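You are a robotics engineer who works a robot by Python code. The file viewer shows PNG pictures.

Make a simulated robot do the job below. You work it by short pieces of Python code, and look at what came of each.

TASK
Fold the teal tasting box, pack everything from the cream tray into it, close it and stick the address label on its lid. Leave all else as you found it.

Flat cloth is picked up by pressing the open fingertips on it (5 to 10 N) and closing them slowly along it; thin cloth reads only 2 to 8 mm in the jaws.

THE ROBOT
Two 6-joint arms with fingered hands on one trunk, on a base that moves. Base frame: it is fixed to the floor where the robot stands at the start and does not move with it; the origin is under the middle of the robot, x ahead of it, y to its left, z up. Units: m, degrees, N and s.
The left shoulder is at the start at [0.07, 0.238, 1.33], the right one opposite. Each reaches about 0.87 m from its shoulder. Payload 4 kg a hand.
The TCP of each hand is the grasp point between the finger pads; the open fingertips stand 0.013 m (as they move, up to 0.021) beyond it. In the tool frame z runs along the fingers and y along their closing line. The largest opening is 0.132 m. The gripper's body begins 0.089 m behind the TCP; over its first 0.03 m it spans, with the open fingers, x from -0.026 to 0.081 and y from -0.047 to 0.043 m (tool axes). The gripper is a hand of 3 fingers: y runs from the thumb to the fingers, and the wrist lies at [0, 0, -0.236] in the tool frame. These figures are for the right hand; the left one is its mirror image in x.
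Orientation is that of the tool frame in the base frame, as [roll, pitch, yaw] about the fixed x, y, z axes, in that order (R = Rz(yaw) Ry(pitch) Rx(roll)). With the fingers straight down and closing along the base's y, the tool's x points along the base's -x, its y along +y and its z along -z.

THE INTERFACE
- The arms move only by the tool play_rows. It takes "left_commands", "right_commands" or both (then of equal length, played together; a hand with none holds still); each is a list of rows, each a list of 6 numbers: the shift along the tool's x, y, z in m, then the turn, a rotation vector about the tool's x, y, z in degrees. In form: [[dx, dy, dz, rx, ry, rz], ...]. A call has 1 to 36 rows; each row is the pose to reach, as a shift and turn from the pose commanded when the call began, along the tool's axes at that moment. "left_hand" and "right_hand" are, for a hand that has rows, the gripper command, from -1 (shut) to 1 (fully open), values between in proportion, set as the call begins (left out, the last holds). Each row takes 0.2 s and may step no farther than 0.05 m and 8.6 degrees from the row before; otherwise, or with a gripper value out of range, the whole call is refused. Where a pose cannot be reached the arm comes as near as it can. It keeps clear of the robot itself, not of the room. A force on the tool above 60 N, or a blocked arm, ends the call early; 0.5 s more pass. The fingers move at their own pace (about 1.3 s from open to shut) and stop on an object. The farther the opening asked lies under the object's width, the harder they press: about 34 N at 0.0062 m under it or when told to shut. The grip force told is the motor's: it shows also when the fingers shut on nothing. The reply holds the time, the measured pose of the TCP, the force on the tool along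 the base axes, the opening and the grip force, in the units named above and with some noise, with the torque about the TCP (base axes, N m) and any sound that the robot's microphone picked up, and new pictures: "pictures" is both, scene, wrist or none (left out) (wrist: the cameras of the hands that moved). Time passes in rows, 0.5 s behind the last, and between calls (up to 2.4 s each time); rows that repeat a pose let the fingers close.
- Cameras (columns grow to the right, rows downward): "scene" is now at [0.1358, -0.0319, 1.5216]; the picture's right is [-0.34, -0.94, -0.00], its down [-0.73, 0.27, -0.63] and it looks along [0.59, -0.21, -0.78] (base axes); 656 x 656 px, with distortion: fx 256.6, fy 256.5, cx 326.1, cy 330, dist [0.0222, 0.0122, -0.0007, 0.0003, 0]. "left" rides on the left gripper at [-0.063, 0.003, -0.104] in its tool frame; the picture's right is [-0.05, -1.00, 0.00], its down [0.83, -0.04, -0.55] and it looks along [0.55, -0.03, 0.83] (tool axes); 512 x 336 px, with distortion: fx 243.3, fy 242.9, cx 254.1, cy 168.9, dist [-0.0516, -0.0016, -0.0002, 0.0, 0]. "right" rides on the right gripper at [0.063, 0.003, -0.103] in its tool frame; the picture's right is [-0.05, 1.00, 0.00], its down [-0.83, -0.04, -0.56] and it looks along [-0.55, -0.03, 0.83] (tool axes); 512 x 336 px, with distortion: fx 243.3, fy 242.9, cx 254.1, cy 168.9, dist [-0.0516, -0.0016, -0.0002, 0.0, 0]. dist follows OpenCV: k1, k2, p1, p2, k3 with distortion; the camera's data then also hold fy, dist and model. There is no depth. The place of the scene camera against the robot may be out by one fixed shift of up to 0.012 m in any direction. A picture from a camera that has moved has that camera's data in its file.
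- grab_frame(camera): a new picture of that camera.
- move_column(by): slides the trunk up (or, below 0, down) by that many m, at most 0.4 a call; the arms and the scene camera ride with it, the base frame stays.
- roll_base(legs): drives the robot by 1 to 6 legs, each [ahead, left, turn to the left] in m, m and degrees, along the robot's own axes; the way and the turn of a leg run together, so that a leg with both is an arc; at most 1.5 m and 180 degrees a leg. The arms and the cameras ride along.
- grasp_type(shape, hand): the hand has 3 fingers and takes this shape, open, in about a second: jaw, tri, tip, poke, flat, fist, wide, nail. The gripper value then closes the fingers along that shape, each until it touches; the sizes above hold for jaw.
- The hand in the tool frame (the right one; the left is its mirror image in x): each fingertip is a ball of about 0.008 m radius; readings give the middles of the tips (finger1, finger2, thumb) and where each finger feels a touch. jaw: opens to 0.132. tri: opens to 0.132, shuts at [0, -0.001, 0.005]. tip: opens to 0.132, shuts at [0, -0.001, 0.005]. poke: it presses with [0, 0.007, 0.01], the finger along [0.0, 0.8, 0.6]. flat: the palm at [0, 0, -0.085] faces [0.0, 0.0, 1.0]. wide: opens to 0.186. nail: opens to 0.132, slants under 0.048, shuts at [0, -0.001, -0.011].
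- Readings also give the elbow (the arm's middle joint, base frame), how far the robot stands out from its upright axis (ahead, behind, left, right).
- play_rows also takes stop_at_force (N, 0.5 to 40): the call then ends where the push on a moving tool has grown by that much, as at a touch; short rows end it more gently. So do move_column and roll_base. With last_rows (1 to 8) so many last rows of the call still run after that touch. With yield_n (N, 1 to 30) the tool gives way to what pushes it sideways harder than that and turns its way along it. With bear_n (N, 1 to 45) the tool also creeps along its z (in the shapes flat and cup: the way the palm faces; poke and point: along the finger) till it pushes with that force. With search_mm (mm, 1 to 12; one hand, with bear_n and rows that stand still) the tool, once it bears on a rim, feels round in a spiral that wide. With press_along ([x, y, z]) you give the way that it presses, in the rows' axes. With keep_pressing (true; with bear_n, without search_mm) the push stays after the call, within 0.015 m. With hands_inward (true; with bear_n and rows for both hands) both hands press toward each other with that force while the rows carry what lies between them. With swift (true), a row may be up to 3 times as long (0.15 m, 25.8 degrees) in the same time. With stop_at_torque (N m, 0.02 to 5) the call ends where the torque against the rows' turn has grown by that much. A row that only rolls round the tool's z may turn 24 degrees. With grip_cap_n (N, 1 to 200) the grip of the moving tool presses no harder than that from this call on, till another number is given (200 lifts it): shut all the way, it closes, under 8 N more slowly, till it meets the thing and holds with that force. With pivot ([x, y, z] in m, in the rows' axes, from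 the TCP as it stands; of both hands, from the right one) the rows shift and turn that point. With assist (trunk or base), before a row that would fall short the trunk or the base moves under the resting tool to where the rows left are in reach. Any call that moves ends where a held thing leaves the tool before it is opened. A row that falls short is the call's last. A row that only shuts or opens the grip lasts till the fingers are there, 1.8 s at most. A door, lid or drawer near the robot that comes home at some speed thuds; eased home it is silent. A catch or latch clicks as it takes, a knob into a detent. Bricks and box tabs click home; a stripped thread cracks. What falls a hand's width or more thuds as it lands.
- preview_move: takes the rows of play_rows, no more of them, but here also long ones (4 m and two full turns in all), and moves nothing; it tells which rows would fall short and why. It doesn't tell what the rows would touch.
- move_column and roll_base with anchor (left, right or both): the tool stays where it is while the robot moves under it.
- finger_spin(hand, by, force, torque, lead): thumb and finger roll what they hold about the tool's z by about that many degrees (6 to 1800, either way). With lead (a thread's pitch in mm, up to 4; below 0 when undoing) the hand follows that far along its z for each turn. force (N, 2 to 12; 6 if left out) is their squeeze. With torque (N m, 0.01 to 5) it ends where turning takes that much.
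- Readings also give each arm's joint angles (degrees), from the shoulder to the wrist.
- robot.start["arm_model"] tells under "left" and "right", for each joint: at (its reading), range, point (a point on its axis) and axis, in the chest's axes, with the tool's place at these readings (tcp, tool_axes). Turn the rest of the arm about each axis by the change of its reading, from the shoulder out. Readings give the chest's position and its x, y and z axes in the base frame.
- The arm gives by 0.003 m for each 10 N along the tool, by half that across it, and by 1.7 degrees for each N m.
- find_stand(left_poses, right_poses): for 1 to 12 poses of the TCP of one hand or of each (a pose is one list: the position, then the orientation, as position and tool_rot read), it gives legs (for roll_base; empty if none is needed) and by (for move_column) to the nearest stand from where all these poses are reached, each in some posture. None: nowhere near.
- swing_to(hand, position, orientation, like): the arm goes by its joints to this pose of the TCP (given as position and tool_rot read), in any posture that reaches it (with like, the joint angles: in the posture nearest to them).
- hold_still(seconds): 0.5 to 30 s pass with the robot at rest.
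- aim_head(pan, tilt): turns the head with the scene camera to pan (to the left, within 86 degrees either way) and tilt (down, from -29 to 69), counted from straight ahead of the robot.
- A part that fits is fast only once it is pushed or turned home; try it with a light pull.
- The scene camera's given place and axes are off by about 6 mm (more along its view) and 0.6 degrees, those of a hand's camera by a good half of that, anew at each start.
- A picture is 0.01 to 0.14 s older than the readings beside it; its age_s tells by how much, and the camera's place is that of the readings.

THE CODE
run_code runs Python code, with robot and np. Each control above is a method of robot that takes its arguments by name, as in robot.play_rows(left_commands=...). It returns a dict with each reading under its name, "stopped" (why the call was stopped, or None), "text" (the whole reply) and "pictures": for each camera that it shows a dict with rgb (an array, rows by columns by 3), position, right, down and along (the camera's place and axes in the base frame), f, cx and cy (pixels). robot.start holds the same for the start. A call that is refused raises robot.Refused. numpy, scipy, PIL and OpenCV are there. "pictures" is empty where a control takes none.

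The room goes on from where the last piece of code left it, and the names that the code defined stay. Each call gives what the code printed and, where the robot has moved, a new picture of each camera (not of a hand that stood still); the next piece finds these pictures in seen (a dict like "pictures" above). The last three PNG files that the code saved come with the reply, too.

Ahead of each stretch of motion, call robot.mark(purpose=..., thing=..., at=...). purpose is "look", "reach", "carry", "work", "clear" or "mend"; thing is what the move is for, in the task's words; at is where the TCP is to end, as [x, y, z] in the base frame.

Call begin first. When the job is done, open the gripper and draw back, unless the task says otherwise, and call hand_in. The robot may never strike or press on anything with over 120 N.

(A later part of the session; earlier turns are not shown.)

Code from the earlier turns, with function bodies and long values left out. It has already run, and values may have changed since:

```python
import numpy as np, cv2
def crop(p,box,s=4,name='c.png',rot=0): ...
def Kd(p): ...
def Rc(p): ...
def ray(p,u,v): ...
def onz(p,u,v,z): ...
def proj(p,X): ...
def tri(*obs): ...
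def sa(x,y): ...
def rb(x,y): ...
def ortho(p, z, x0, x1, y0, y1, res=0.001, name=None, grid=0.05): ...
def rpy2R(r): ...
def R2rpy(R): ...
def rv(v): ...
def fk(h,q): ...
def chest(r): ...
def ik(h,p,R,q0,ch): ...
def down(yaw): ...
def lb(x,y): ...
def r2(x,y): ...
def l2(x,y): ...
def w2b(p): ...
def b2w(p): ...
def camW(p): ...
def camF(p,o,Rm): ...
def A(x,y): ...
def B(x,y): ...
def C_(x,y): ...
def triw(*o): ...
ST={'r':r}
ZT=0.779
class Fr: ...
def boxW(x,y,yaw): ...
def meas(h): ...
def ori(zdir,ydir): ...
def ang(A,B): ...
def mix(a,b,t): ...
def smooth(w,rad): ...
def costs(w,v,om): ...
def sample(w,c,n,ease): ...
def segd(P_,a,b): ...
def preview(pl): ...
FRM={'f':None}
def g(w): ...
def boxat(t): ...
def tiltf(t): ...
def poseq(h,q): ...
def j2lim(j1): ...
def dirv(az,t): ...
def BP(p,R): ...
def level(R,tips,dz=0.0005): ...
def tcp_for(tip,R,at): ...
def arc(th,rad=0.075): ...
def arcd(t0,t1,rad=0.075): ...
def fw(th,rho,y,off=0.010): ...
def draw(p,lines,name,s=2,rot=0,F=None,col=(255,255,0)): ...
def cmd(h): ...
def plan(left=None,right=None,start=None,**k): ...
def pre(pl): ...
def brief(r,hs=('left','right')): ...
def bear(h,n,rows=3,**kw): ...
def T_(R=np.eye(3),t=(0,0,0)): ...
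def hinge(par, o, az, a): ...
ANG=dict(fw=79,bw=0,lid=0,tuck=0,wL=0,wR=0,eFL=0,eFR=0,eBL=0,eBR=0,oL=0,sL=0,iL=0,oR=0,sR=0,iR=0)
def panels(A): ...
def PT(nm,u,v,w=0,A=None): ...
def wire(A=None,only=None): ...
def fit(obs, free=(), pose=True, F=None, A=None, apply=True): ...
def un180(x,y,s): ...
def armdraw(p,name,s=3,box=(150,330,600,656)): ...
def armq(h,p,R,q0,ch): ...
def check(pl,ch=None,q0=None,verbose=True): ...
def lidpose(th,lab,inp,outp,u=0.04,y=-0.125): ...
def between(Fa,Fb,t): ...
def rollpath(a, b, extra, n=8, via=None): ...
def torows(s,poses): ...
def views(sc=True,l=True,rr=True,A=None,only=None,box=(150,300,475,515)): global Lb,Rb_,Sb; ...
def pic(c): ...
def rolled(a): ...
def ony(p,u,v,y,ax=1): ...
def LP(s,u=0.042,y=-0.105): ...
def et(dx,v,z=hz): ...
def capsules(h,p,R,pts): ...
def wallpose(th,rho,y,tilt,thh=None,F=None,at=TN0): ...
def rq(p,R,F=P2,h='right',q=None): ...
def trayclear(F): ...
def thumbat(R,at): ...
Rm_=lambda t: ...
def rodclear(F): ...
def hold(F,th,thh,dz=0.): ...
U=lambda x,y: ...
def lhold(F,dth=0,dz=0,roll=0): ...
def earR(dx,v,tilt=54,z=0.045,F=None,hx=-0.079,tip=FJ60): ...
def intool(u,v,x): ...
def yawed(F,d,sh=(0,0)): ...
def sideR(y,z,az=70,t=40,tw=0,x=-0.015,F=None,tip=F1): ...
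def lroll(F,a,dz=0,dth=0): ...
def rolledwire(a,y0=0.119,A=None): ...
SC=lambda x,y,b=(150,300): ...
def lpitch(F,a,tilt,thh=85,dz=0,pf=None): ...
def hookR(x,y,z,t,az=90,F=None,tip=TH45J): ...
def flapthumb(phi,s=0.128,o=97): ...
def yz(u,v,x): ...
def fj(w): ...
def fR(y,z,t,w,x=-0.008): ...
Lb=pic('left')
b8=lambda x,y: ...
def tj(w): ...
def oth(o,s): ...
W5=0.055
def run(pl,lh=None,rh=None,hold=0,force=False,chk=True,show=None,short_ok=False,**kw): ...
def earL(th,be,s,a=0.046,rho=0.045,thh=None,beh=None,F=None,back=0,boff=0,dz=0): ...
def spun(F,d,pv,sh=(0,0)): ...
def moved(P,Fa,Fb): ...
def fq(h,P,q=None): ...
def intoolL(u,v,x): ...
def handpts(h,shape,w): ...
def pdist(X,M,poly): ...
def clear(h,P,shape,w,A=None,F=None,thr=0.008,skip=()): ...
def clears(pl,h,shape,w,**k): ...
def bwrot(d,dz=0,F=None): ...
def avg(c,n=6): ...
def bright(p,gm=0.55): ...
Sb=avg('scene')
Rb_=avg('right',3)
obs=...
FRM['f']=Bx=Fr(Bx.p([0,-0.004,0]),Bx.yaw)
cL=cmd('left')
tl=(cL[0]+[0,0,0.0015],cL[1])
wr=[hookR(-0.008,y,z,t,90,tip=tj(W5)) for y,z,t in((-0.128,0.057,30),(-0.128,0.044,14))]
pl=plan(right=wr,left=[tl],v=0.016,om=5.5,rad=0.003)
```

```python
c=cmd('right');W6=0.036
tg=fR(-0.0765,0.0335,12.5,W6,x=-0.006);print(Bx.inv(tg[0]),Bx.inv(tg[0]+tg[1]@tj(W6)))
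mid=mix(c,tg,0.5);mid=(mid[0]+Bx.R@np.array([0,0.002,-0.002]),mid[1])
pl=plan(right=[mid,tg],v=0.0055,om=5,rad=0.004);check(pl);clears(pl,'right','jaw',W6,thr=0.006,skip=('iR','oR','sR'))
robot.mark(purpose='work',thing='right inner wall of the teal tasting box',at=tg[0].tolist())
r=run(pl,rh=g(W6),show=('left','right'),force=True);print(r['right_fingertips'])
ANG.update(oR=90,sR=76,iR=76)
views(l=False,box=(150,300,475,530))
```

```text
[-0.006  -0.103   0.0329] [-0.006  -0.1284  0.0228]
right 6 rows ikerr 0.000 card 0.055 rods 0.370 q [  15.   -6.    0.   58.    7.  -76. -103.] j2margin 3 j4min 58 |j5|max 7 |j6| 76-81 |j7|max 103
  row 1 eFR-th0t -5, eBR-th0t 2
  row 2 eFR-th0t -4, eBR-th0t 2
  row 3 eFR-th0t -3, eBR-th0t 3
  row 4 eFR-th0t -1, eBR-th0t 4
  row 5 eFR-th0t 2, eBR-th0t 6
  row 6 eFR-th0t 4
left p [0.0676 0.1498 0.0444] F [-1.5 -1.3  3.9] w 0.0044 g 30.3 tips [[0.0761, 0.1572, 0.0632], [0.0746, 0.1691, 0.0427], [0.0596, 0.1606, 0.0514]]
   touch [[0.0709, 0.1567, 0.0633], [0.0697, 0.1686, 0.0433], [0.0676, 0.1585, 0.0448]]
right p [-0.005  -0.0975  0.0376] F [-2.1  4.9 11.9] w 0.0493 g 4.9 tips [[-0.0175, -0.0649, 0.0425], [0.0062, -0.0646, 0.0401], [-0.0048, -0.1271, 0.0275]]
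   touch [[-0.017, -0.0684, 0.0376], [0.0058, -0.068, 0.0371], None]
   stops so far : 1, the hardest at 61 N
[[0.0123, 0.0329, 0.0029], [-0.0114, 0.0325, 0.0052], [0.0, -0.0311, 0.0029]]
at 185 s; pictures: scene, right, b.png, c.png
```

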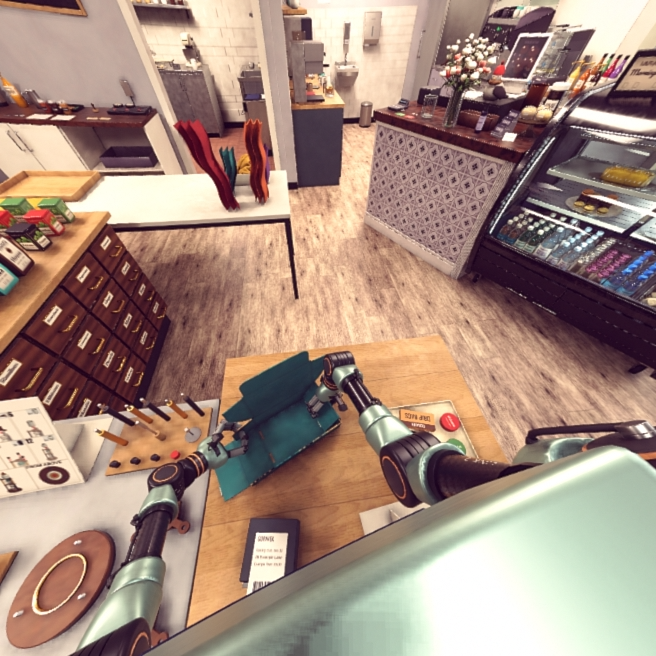

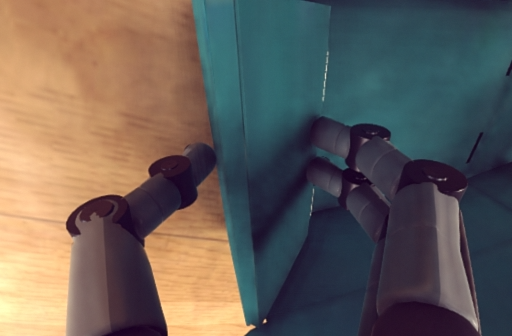

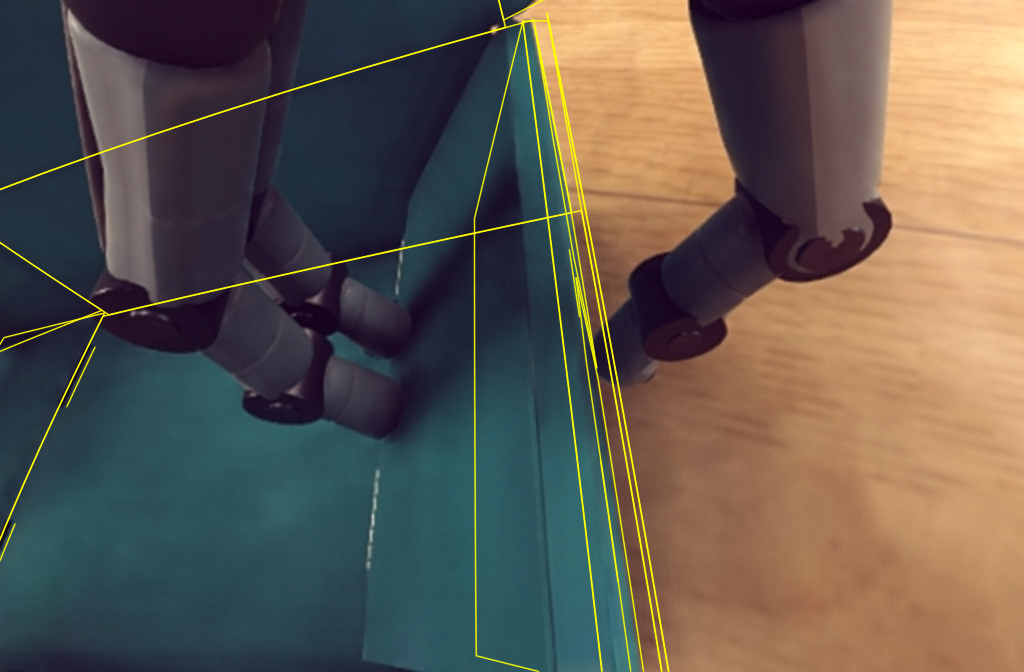

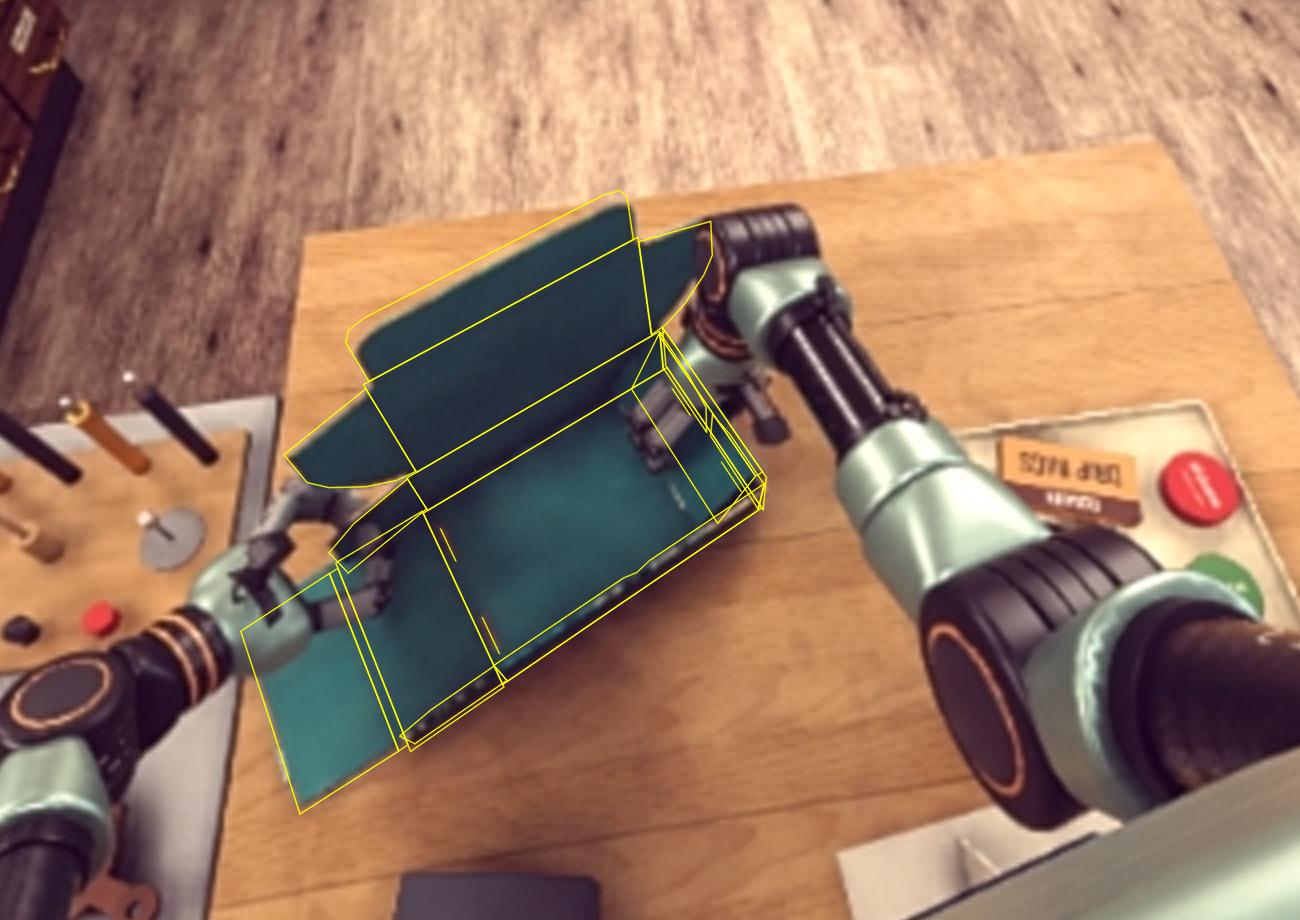

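```python
r=robot.hold_still(seconds=0.5);ST['r']=r;brief(r);print(r['right_fingertips'],r['right_ft_torque'])
Rb_=avg('right',3);crop(bright(Rb_,0.55),(0,0,512,336),2,'b.png',180)
Sb=avg('scene');crop(bright(Sb),(270,360,360,450),12,'c.png')
```

```text
left p [0.0676 0.1499 0.0444] Fmean [-1.13 -0.84  2.67] w 0.0044 g 30.4 tips [[0.0761, 0.1565, 0.0626], [0.0746, 0.1691, 0.0427], [0.0596, 0.1607, 0.0514]]
   touch [[0.0713, 0.1559, 0.0622], [0.0705, 0.1684, 0.0431], [0.0684, 0.1583, 0.0455]]
right p [-0.0049 -0.0977  0.0373] Fmean [-1.75  3.78 10.89] w 0.0495 g 5.0 tips [[-0.0173, -0.0641, 0.0403], [0.0071, -0.0637, 0.0409], [-0.0047, -0.1272, 0.0272]]
   touch [[-0.0167, -0.0679, 0.0377], [0.0061, -0.0673, 0.0381], None]
   stops so far : 1, the hardest at 61 N
[[0.0122, 0.0334, 0.0049], [-0.0122, 0.0338, 0.0044], [0.0, -0.0311, 0.0029]] [0.28, 0.06, 0.09]
at 185 s; pictures: scene, b.png, c.png
```

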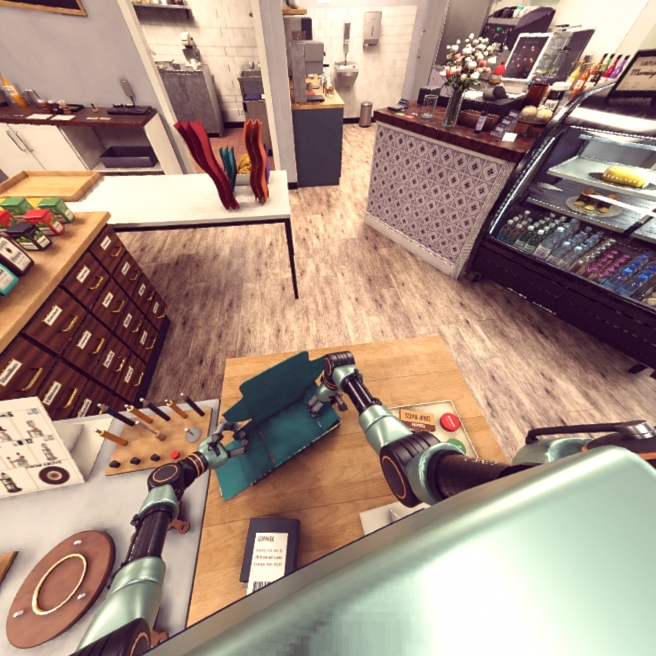

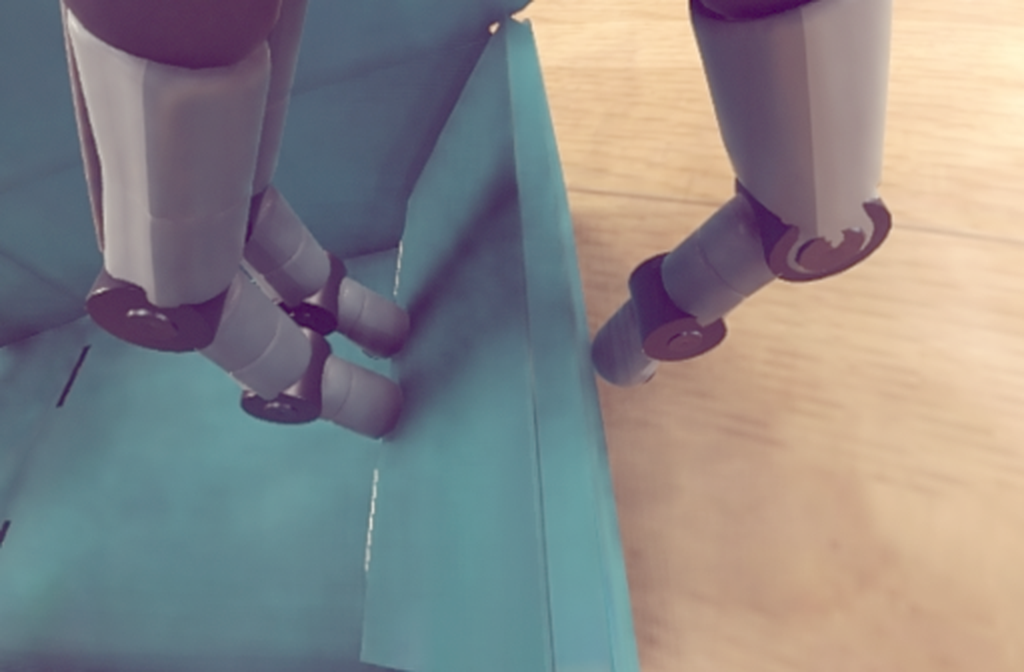

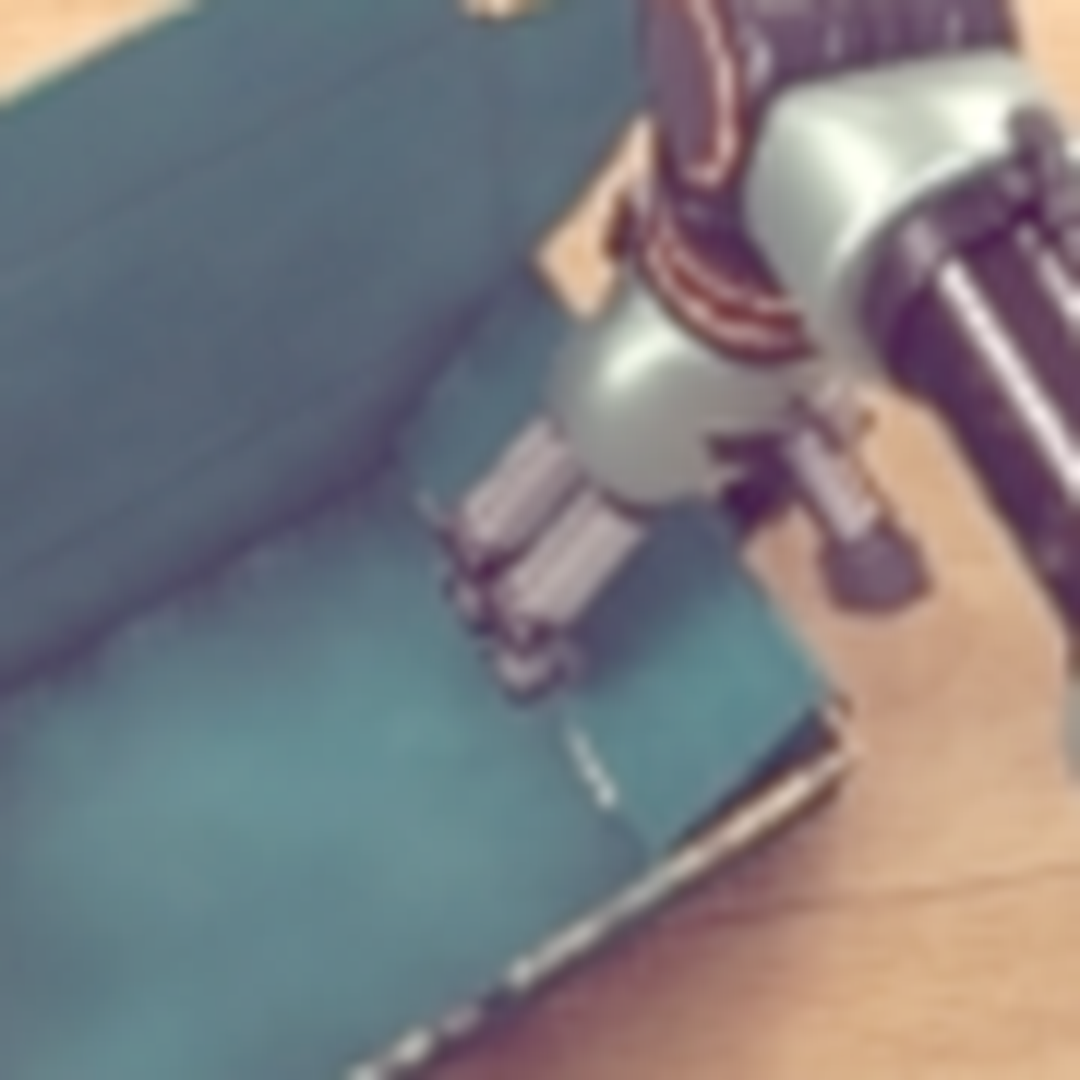

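```python
crop(bright(Rb_,0.55),(130,0,400,336),4,'b.png',180)
q=Bx.cam(Rb_);print('cam',np.array(q['position']).round(4))
def lineang(u,v):
    o,d=ray(q,*U(u,v));return round(float(np.degrees(np.arctan2(d[1],-d[2]))),1)
for nm,ps in(('crease2',((553,670),(538,450),(520,200))),('faint',((612,640),(580,400))),('silh',((637,672),(600,400),(560,170))),('end',((361,661),(408,202)))):
    print(nm,[lineang(*p) for p in ps])
print('end back',yz(408,202,0.070))
print('slots',Bx.inv(onz(Rb_,*U(87,347),ZT+0.004)),Bx.inv(onz(Rb_,*U(58,406),ZT+0.004)),Bx.inv(onz(Rb_,*U(8,522),ZT+0.004)))
print('back crease',Bx.inv(onz(Rb_,*U(395,249),ZT+0.004)),Bx.inv(onz(Rb_,*U(350,259),ZT+0.004)),Bx.inv(onz(Rb_,*U(85,320),ZT+0.004)))
```

```text
cam [-0.069  -0.1178  0.1393]
crease2 [9.9, 9.7, 9.5]
faint [3.8, 3.9]
silh [1.8, 1.4, 1.9]
end [28.6, 28.6]
end back [-0.0583  0.0303]
slots [0.0569 0.1171 0.004 ] [0.0262 0.1175 0.004 ] [-0.0241  0.1161  0.004 ]
back crease [ 0.0755 -0.0404  0.004 ] [ 0.0754 -0.0195  0.004 ] [0.0751 0.1288 0.004 ]
at 185 s; pictures: b.png
```

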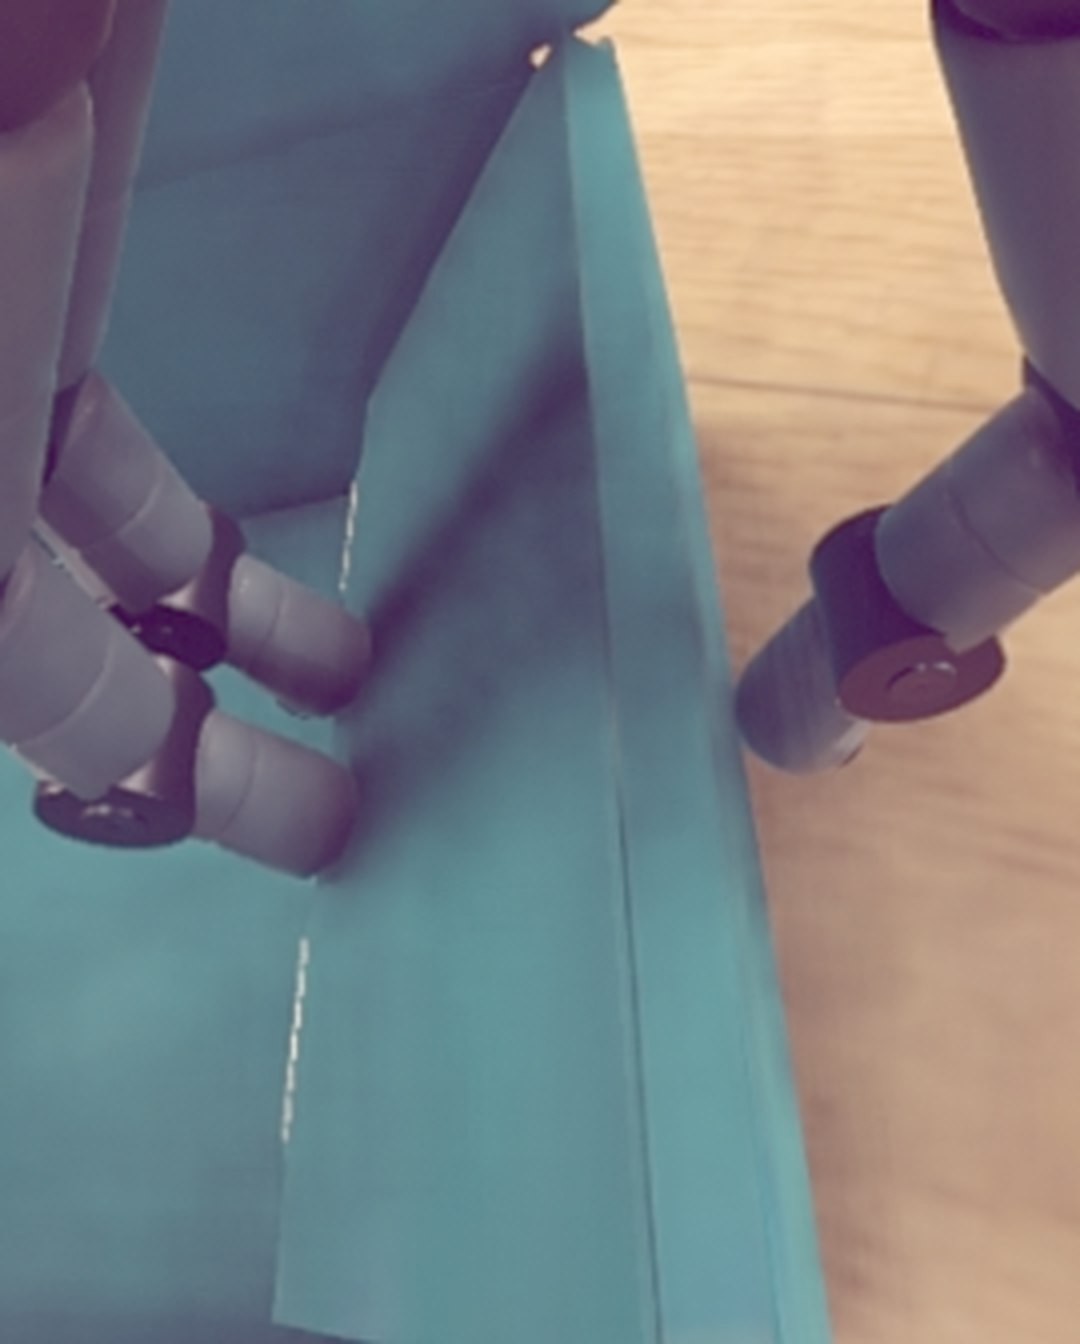

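```python
cL=cmd('left');eL=(Bx.inv(cL[0]),Bx.R.T@cL[1])
pl={'left':[bwrot(-2),bwrot(-4.5),bwrot(-5.5)]}
robot.mark(purpose='work',thing='back wall of the teal tasting box',at=pl['left'][-1][0].tolist())
r=run(pl,show=('left','right'),force=True);print(r['right_fingertips'],r['left_ft_torque'])
ANG.update(oR=91,sR=66,iR=67,bw=88)
views(l=False,box=(150,300,475,530))
```

```text
left p [0.0726 0.1498 0.0466] F [-1.5 -2.4  2.4] w 0.0036 g 30.1 tips [[0.0828, 0.1563, 0.0639], [0.0794, 0.169, 0.0442], [0.0651, 0.16, 0.0543]]
   touch [[0.0778, 0.155, 0.0646], [0.0751, 0.1671, 0.0455], [0.0731, 0.1579, 0.0465]]
right p [-0.0035 -0.0984  0.037 ] F [-1.4  5.1 10.8] w 0.0495 g 5.0 tips [[-0.0159, -0.0648, 0.04], [0.0085, -0.0644, 0.0406], [-0.0034, -0.1279, 0.0269]]
   touch [[-0.0161, -0.0687, 0.0364], [0.0071, -0.0684, 0.0363], None]
   stops so far : 1, the hardest at 61 N
[[0.0122, 0.0334, 0.0049], [-0.0122, 0.0338, 0.0044], [0.0, -0.0311, 0.0029]] [-0.1, 0.08, -0.08]
at 187 s; pictures: scene, left, b.png, c.png
```

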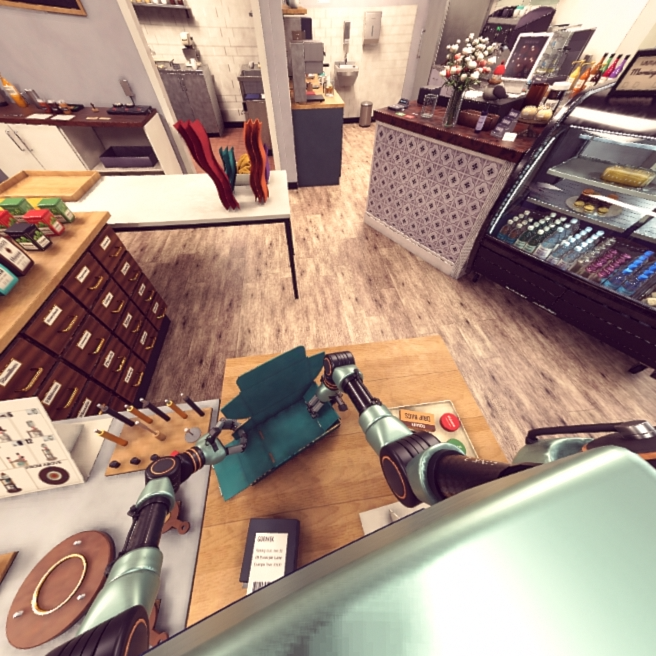

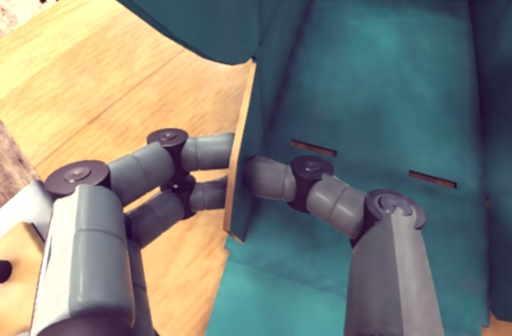

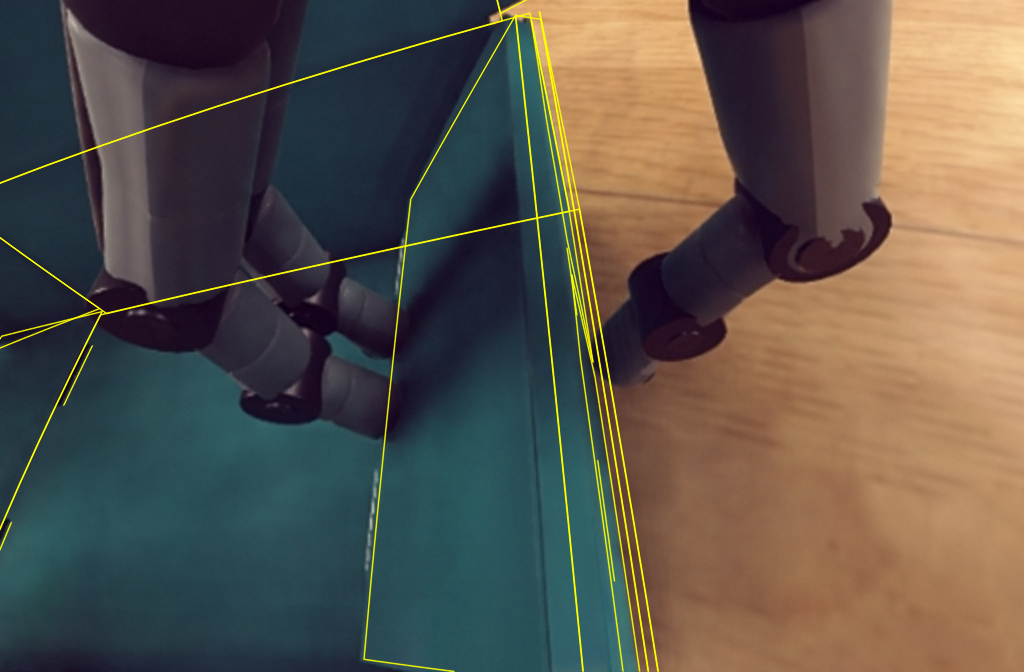

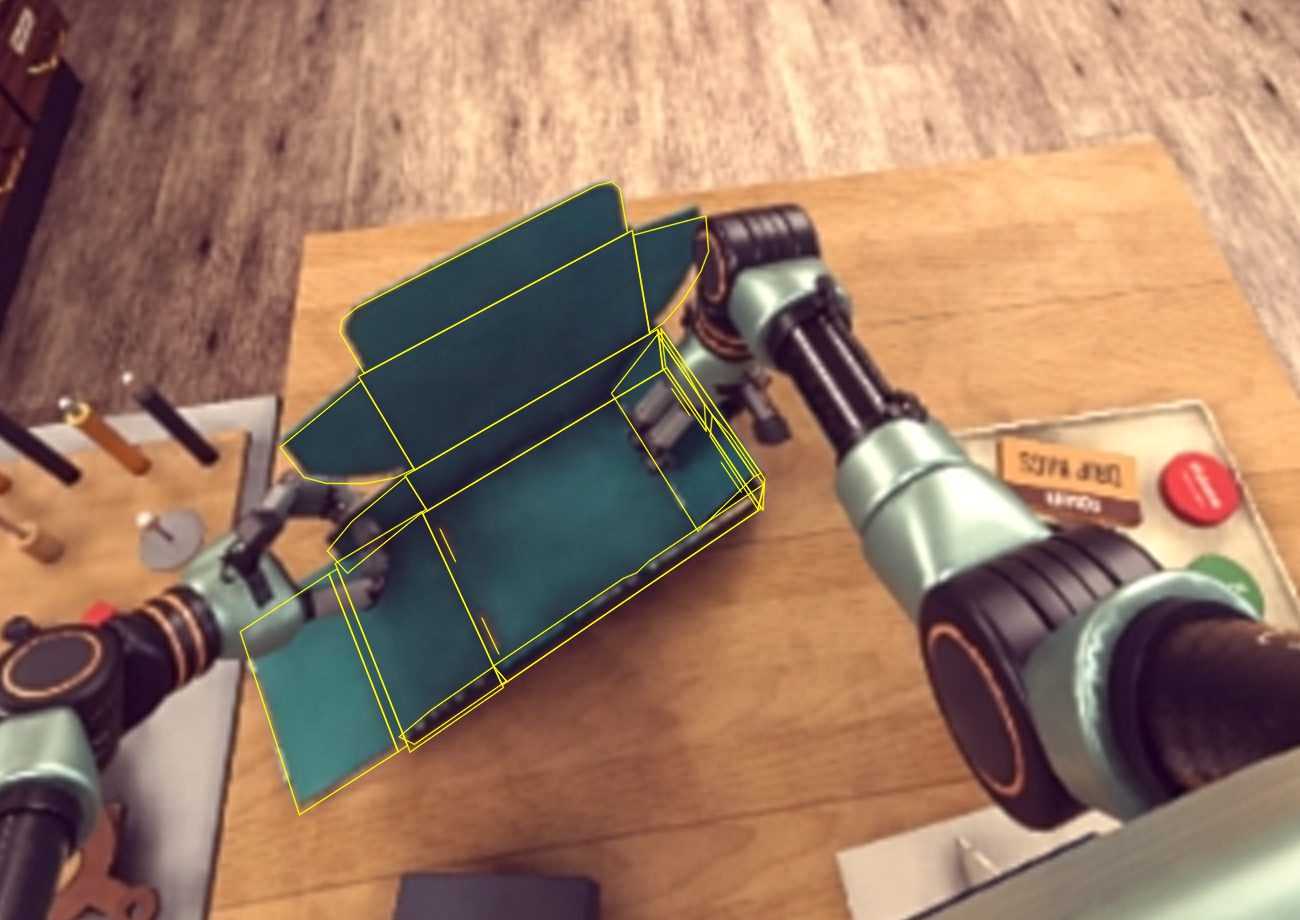

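```python
c=cmd('right');W7=0.028
tg=fR(-0.083,0.0305,12,W7,x=-0.005);print(Bx.inv(c[0]),Bx.inv(tg[0]),Bx.inv(tg[0]+tg[1]@tj(W7)))
pl={'right':[mix(c,tg,t) for t in(0.1,0.25,0.4,0.55,0.7,0.85,1)]}
robot.mark(purpose='work',thing='right inner wall of the teal tasting box',at=tg[0].tolist())
r=run(pl,rh=g(W7),grip_cap_n=28,show=('left','right'),force=True);print(r['right_fingertips'])
ANG.update(oR=90,sR=85,iR=68)
views(l=False,box=(150,300,475,530))
```

```text
[-0.0059 -0.1016  0.0327] [-0.005  -0.1056  0.031 ] [-0.005  -0.1272  0.0219]
STOPPED: stopped in row 3 (right hand): the held thing left the tool; the commanded pose is now the measured one
left p [0.0735 0.1492 0.0468] F [-1.4 -2.2  0.3] w 0.0029 g 30.5 tips [[0.0838, 0.1557, 0.064], [0.0803, 0.1683, 0.0443], [0.066, 0.1595, 0.0546]]
   touch [[0.0791, 0.1565, 0.0651], [0.0757, 0.1676, 0.045], [0.0744, 0.1566, 0.046]]
right p [-0.0027 -0.0983  0.0381] F [-1.8  1.1  4. ] w 0.0487 g 5.1 tips [[-0.0144, -0.0659, 0.0415], [0.0096, -0.066, 0.04], [-0.0025, -0.1279, 0.0281]]
   touch [[-0.0147, -0.0692, 0.0368], [0.0078, -0.0692, 0.0365], [-0.0025, -0.1192, 0.0281]]
   stops so far : 1, the hardest at 61 N
[[0.0116, 0.0324, 0.0042], [-0.0124, 0.0318, 0.0056], [0.0, -0.0311, 0.0029]]
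at 188 s; pictures: scene, right, b.png, c.png
```

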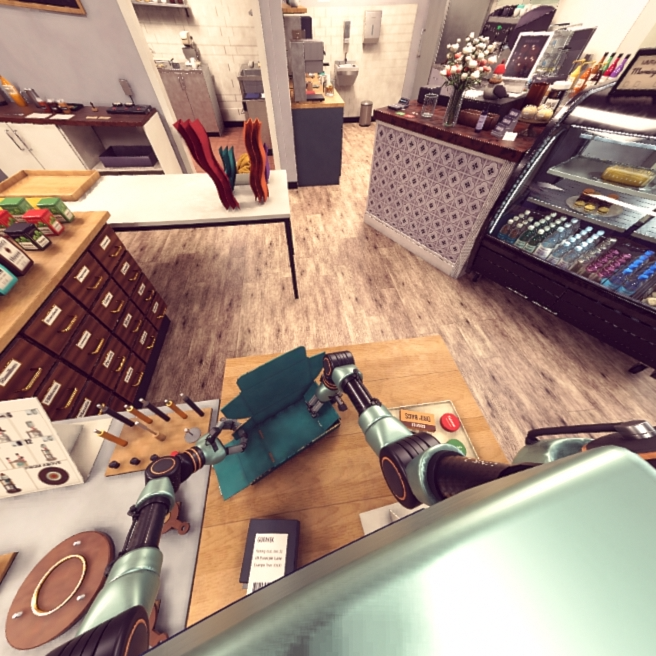

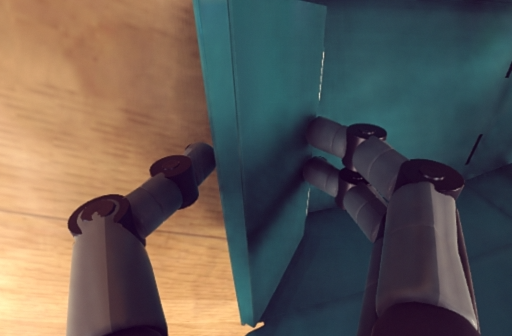

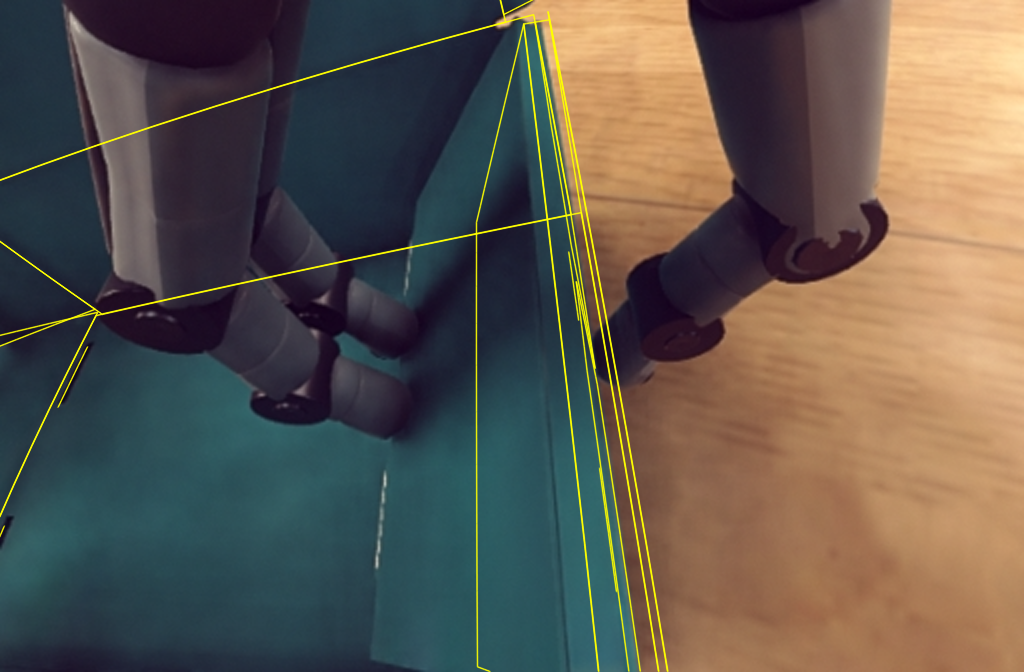

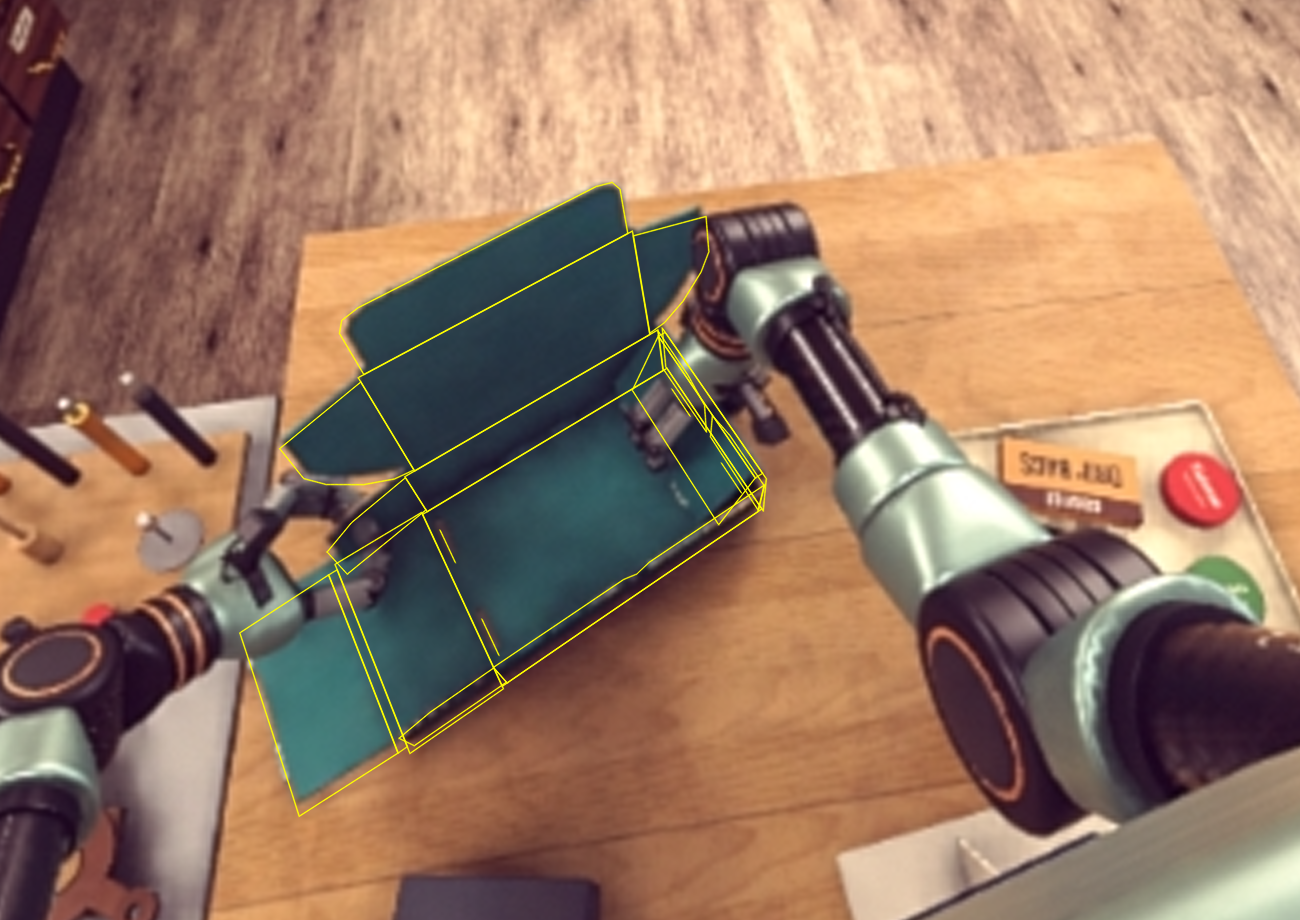

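```python
W8=0.053
kp=[(-0.071,0.037,11.5),(-0.080,0.030,10),(-0.090,0.025,8),(-0.100,0.022,6),(-0.109,0.020,5)]
wr=[fR(y,z,t,W8,x=-0.003) for y,z,t in kp]
pl=plan(right=wr,v=0.005,om=3,rad=0);check(pl);print(Bx.inv(wr[-1][0]+wr[-1][1]@tj(W8)))
robot.mark(purpose='work',thing='right inner wall of the teal tasting box',at=wr[-1][0].tolist())
r=run(pl,rh=g(W8),stop_at_force=26,show=('left','right'),force=True);print(r['right_fingertips'])
ANG.update(oR=90,sR=88,iR=88)
views(l=False,box=(150,300,475,530))
```

```text
right 11 rows ikerr 0.000 card 0.062 rods 0.375 q [  16.   -5.    0.   56.    0.  -73. -102.] j2margin 3 j4min 56 |j5|max 6 |j6| 73-77 |j7|max 103
[-0.003  -0.1788  0.0147]
left p [0.0711 0.1442 0.0457] F [ -3.7 -13.5  -0.5] w 0.0018 g 29.9 tips [[0.0811, 0.1493, 0.0628], [0.0785, 0.1631, 0.043], [0.0635, 0.1539, 0.0525]]
   touch [[0.0759, 0.1485, 0.0633], [0.0741, 0.1621, 0.0442], [0.0715, 0.1507, 0.0456]]
right p [ 0.0031 -0.1317  0.0289] F [ 3.7 20.5 16.5] w 0.0566 g 0.2 tips [[-0.0086, -0.0921, 0.0287], [0.0147, -0.0911, 0.0291], [0.0027, -0.1643, 0.0208]]
   touch [[-0.008, -0.0967, 0.0266], [0.0153, -0.0952, 0.0263], None]
   stops so far : 1, the hardest at 61 N
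[[0.0119, 0.0393, 0.0051], [-0.0114, 0.0404, 0.0051], [0.0004, -0.0333, 0.0039]]
at 190 s; pictures: scene, right, left, b.png, c.png
```

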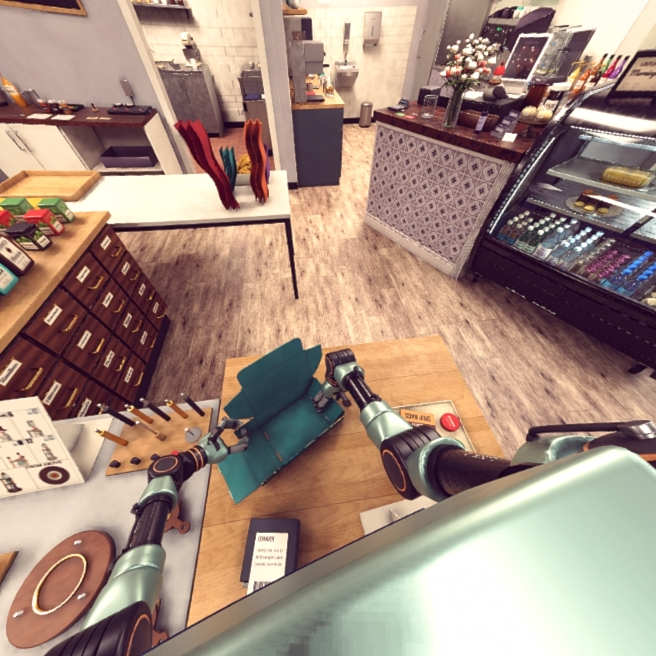

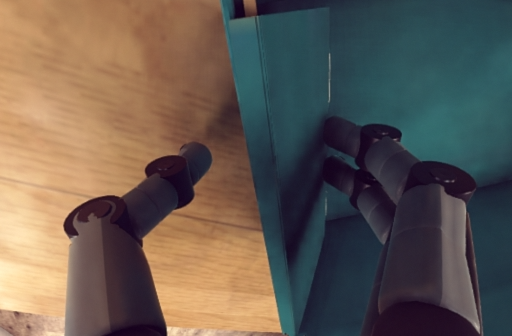

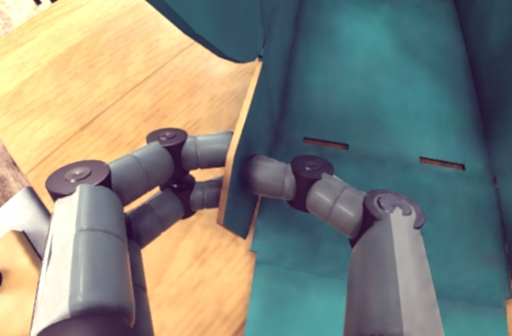

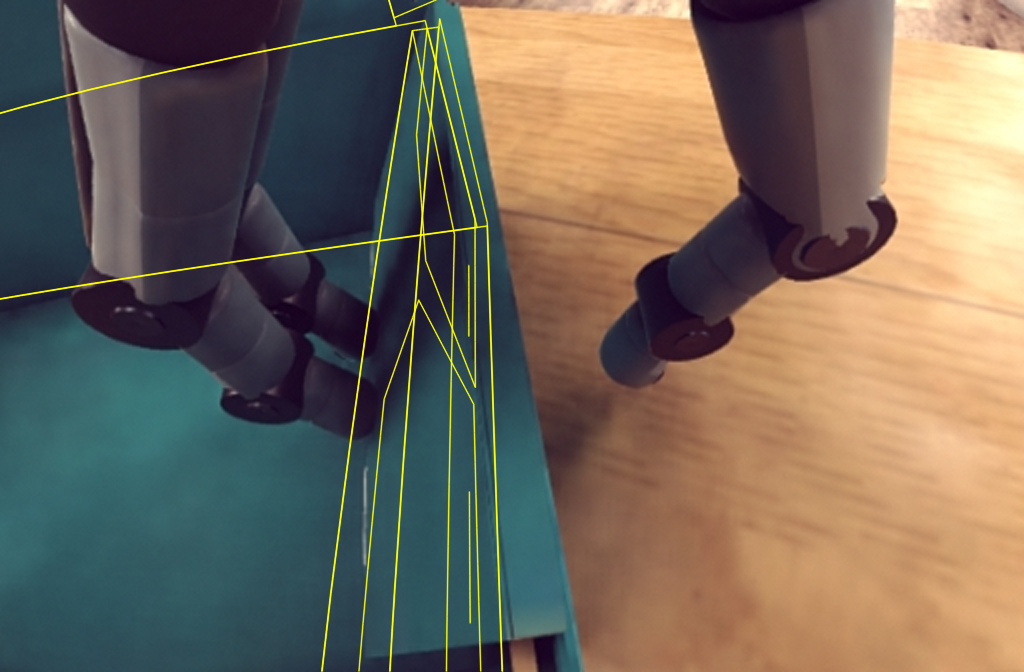

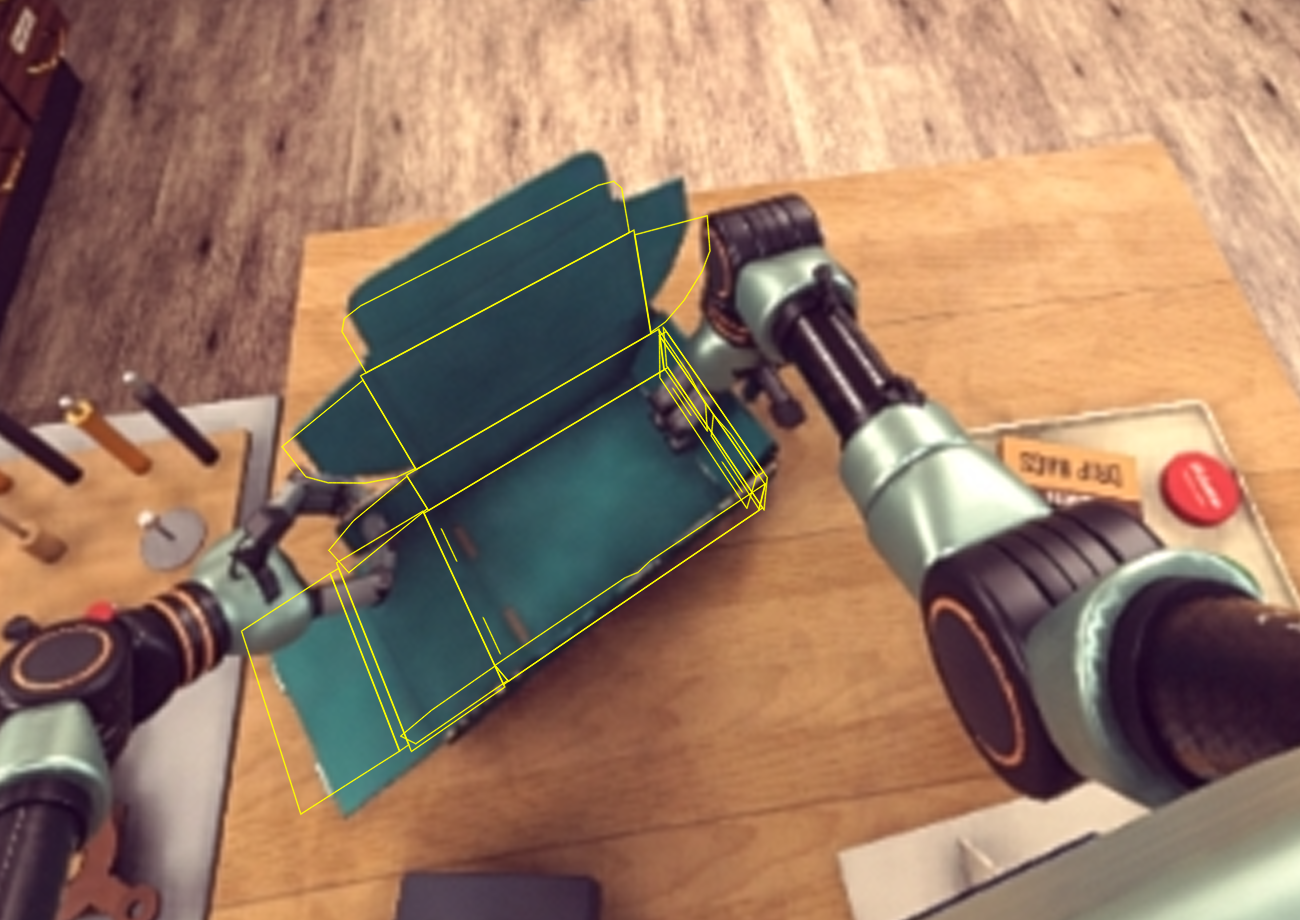

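```python
Rb_=avg('right',3);Lb=avg('left',2);Sb=avg('scene')
crop(bright(Rb_,0.5),(170,0,400,336),4,'b.png',180)
crop(bright(Sb),(290,350,370,440),12,'c.png')
crop(bright(Lb,0.7),(0,0,512,336),2,'a.png',180)
```

```text
at 190 s; pictures: b.png, c.png, a.png
```

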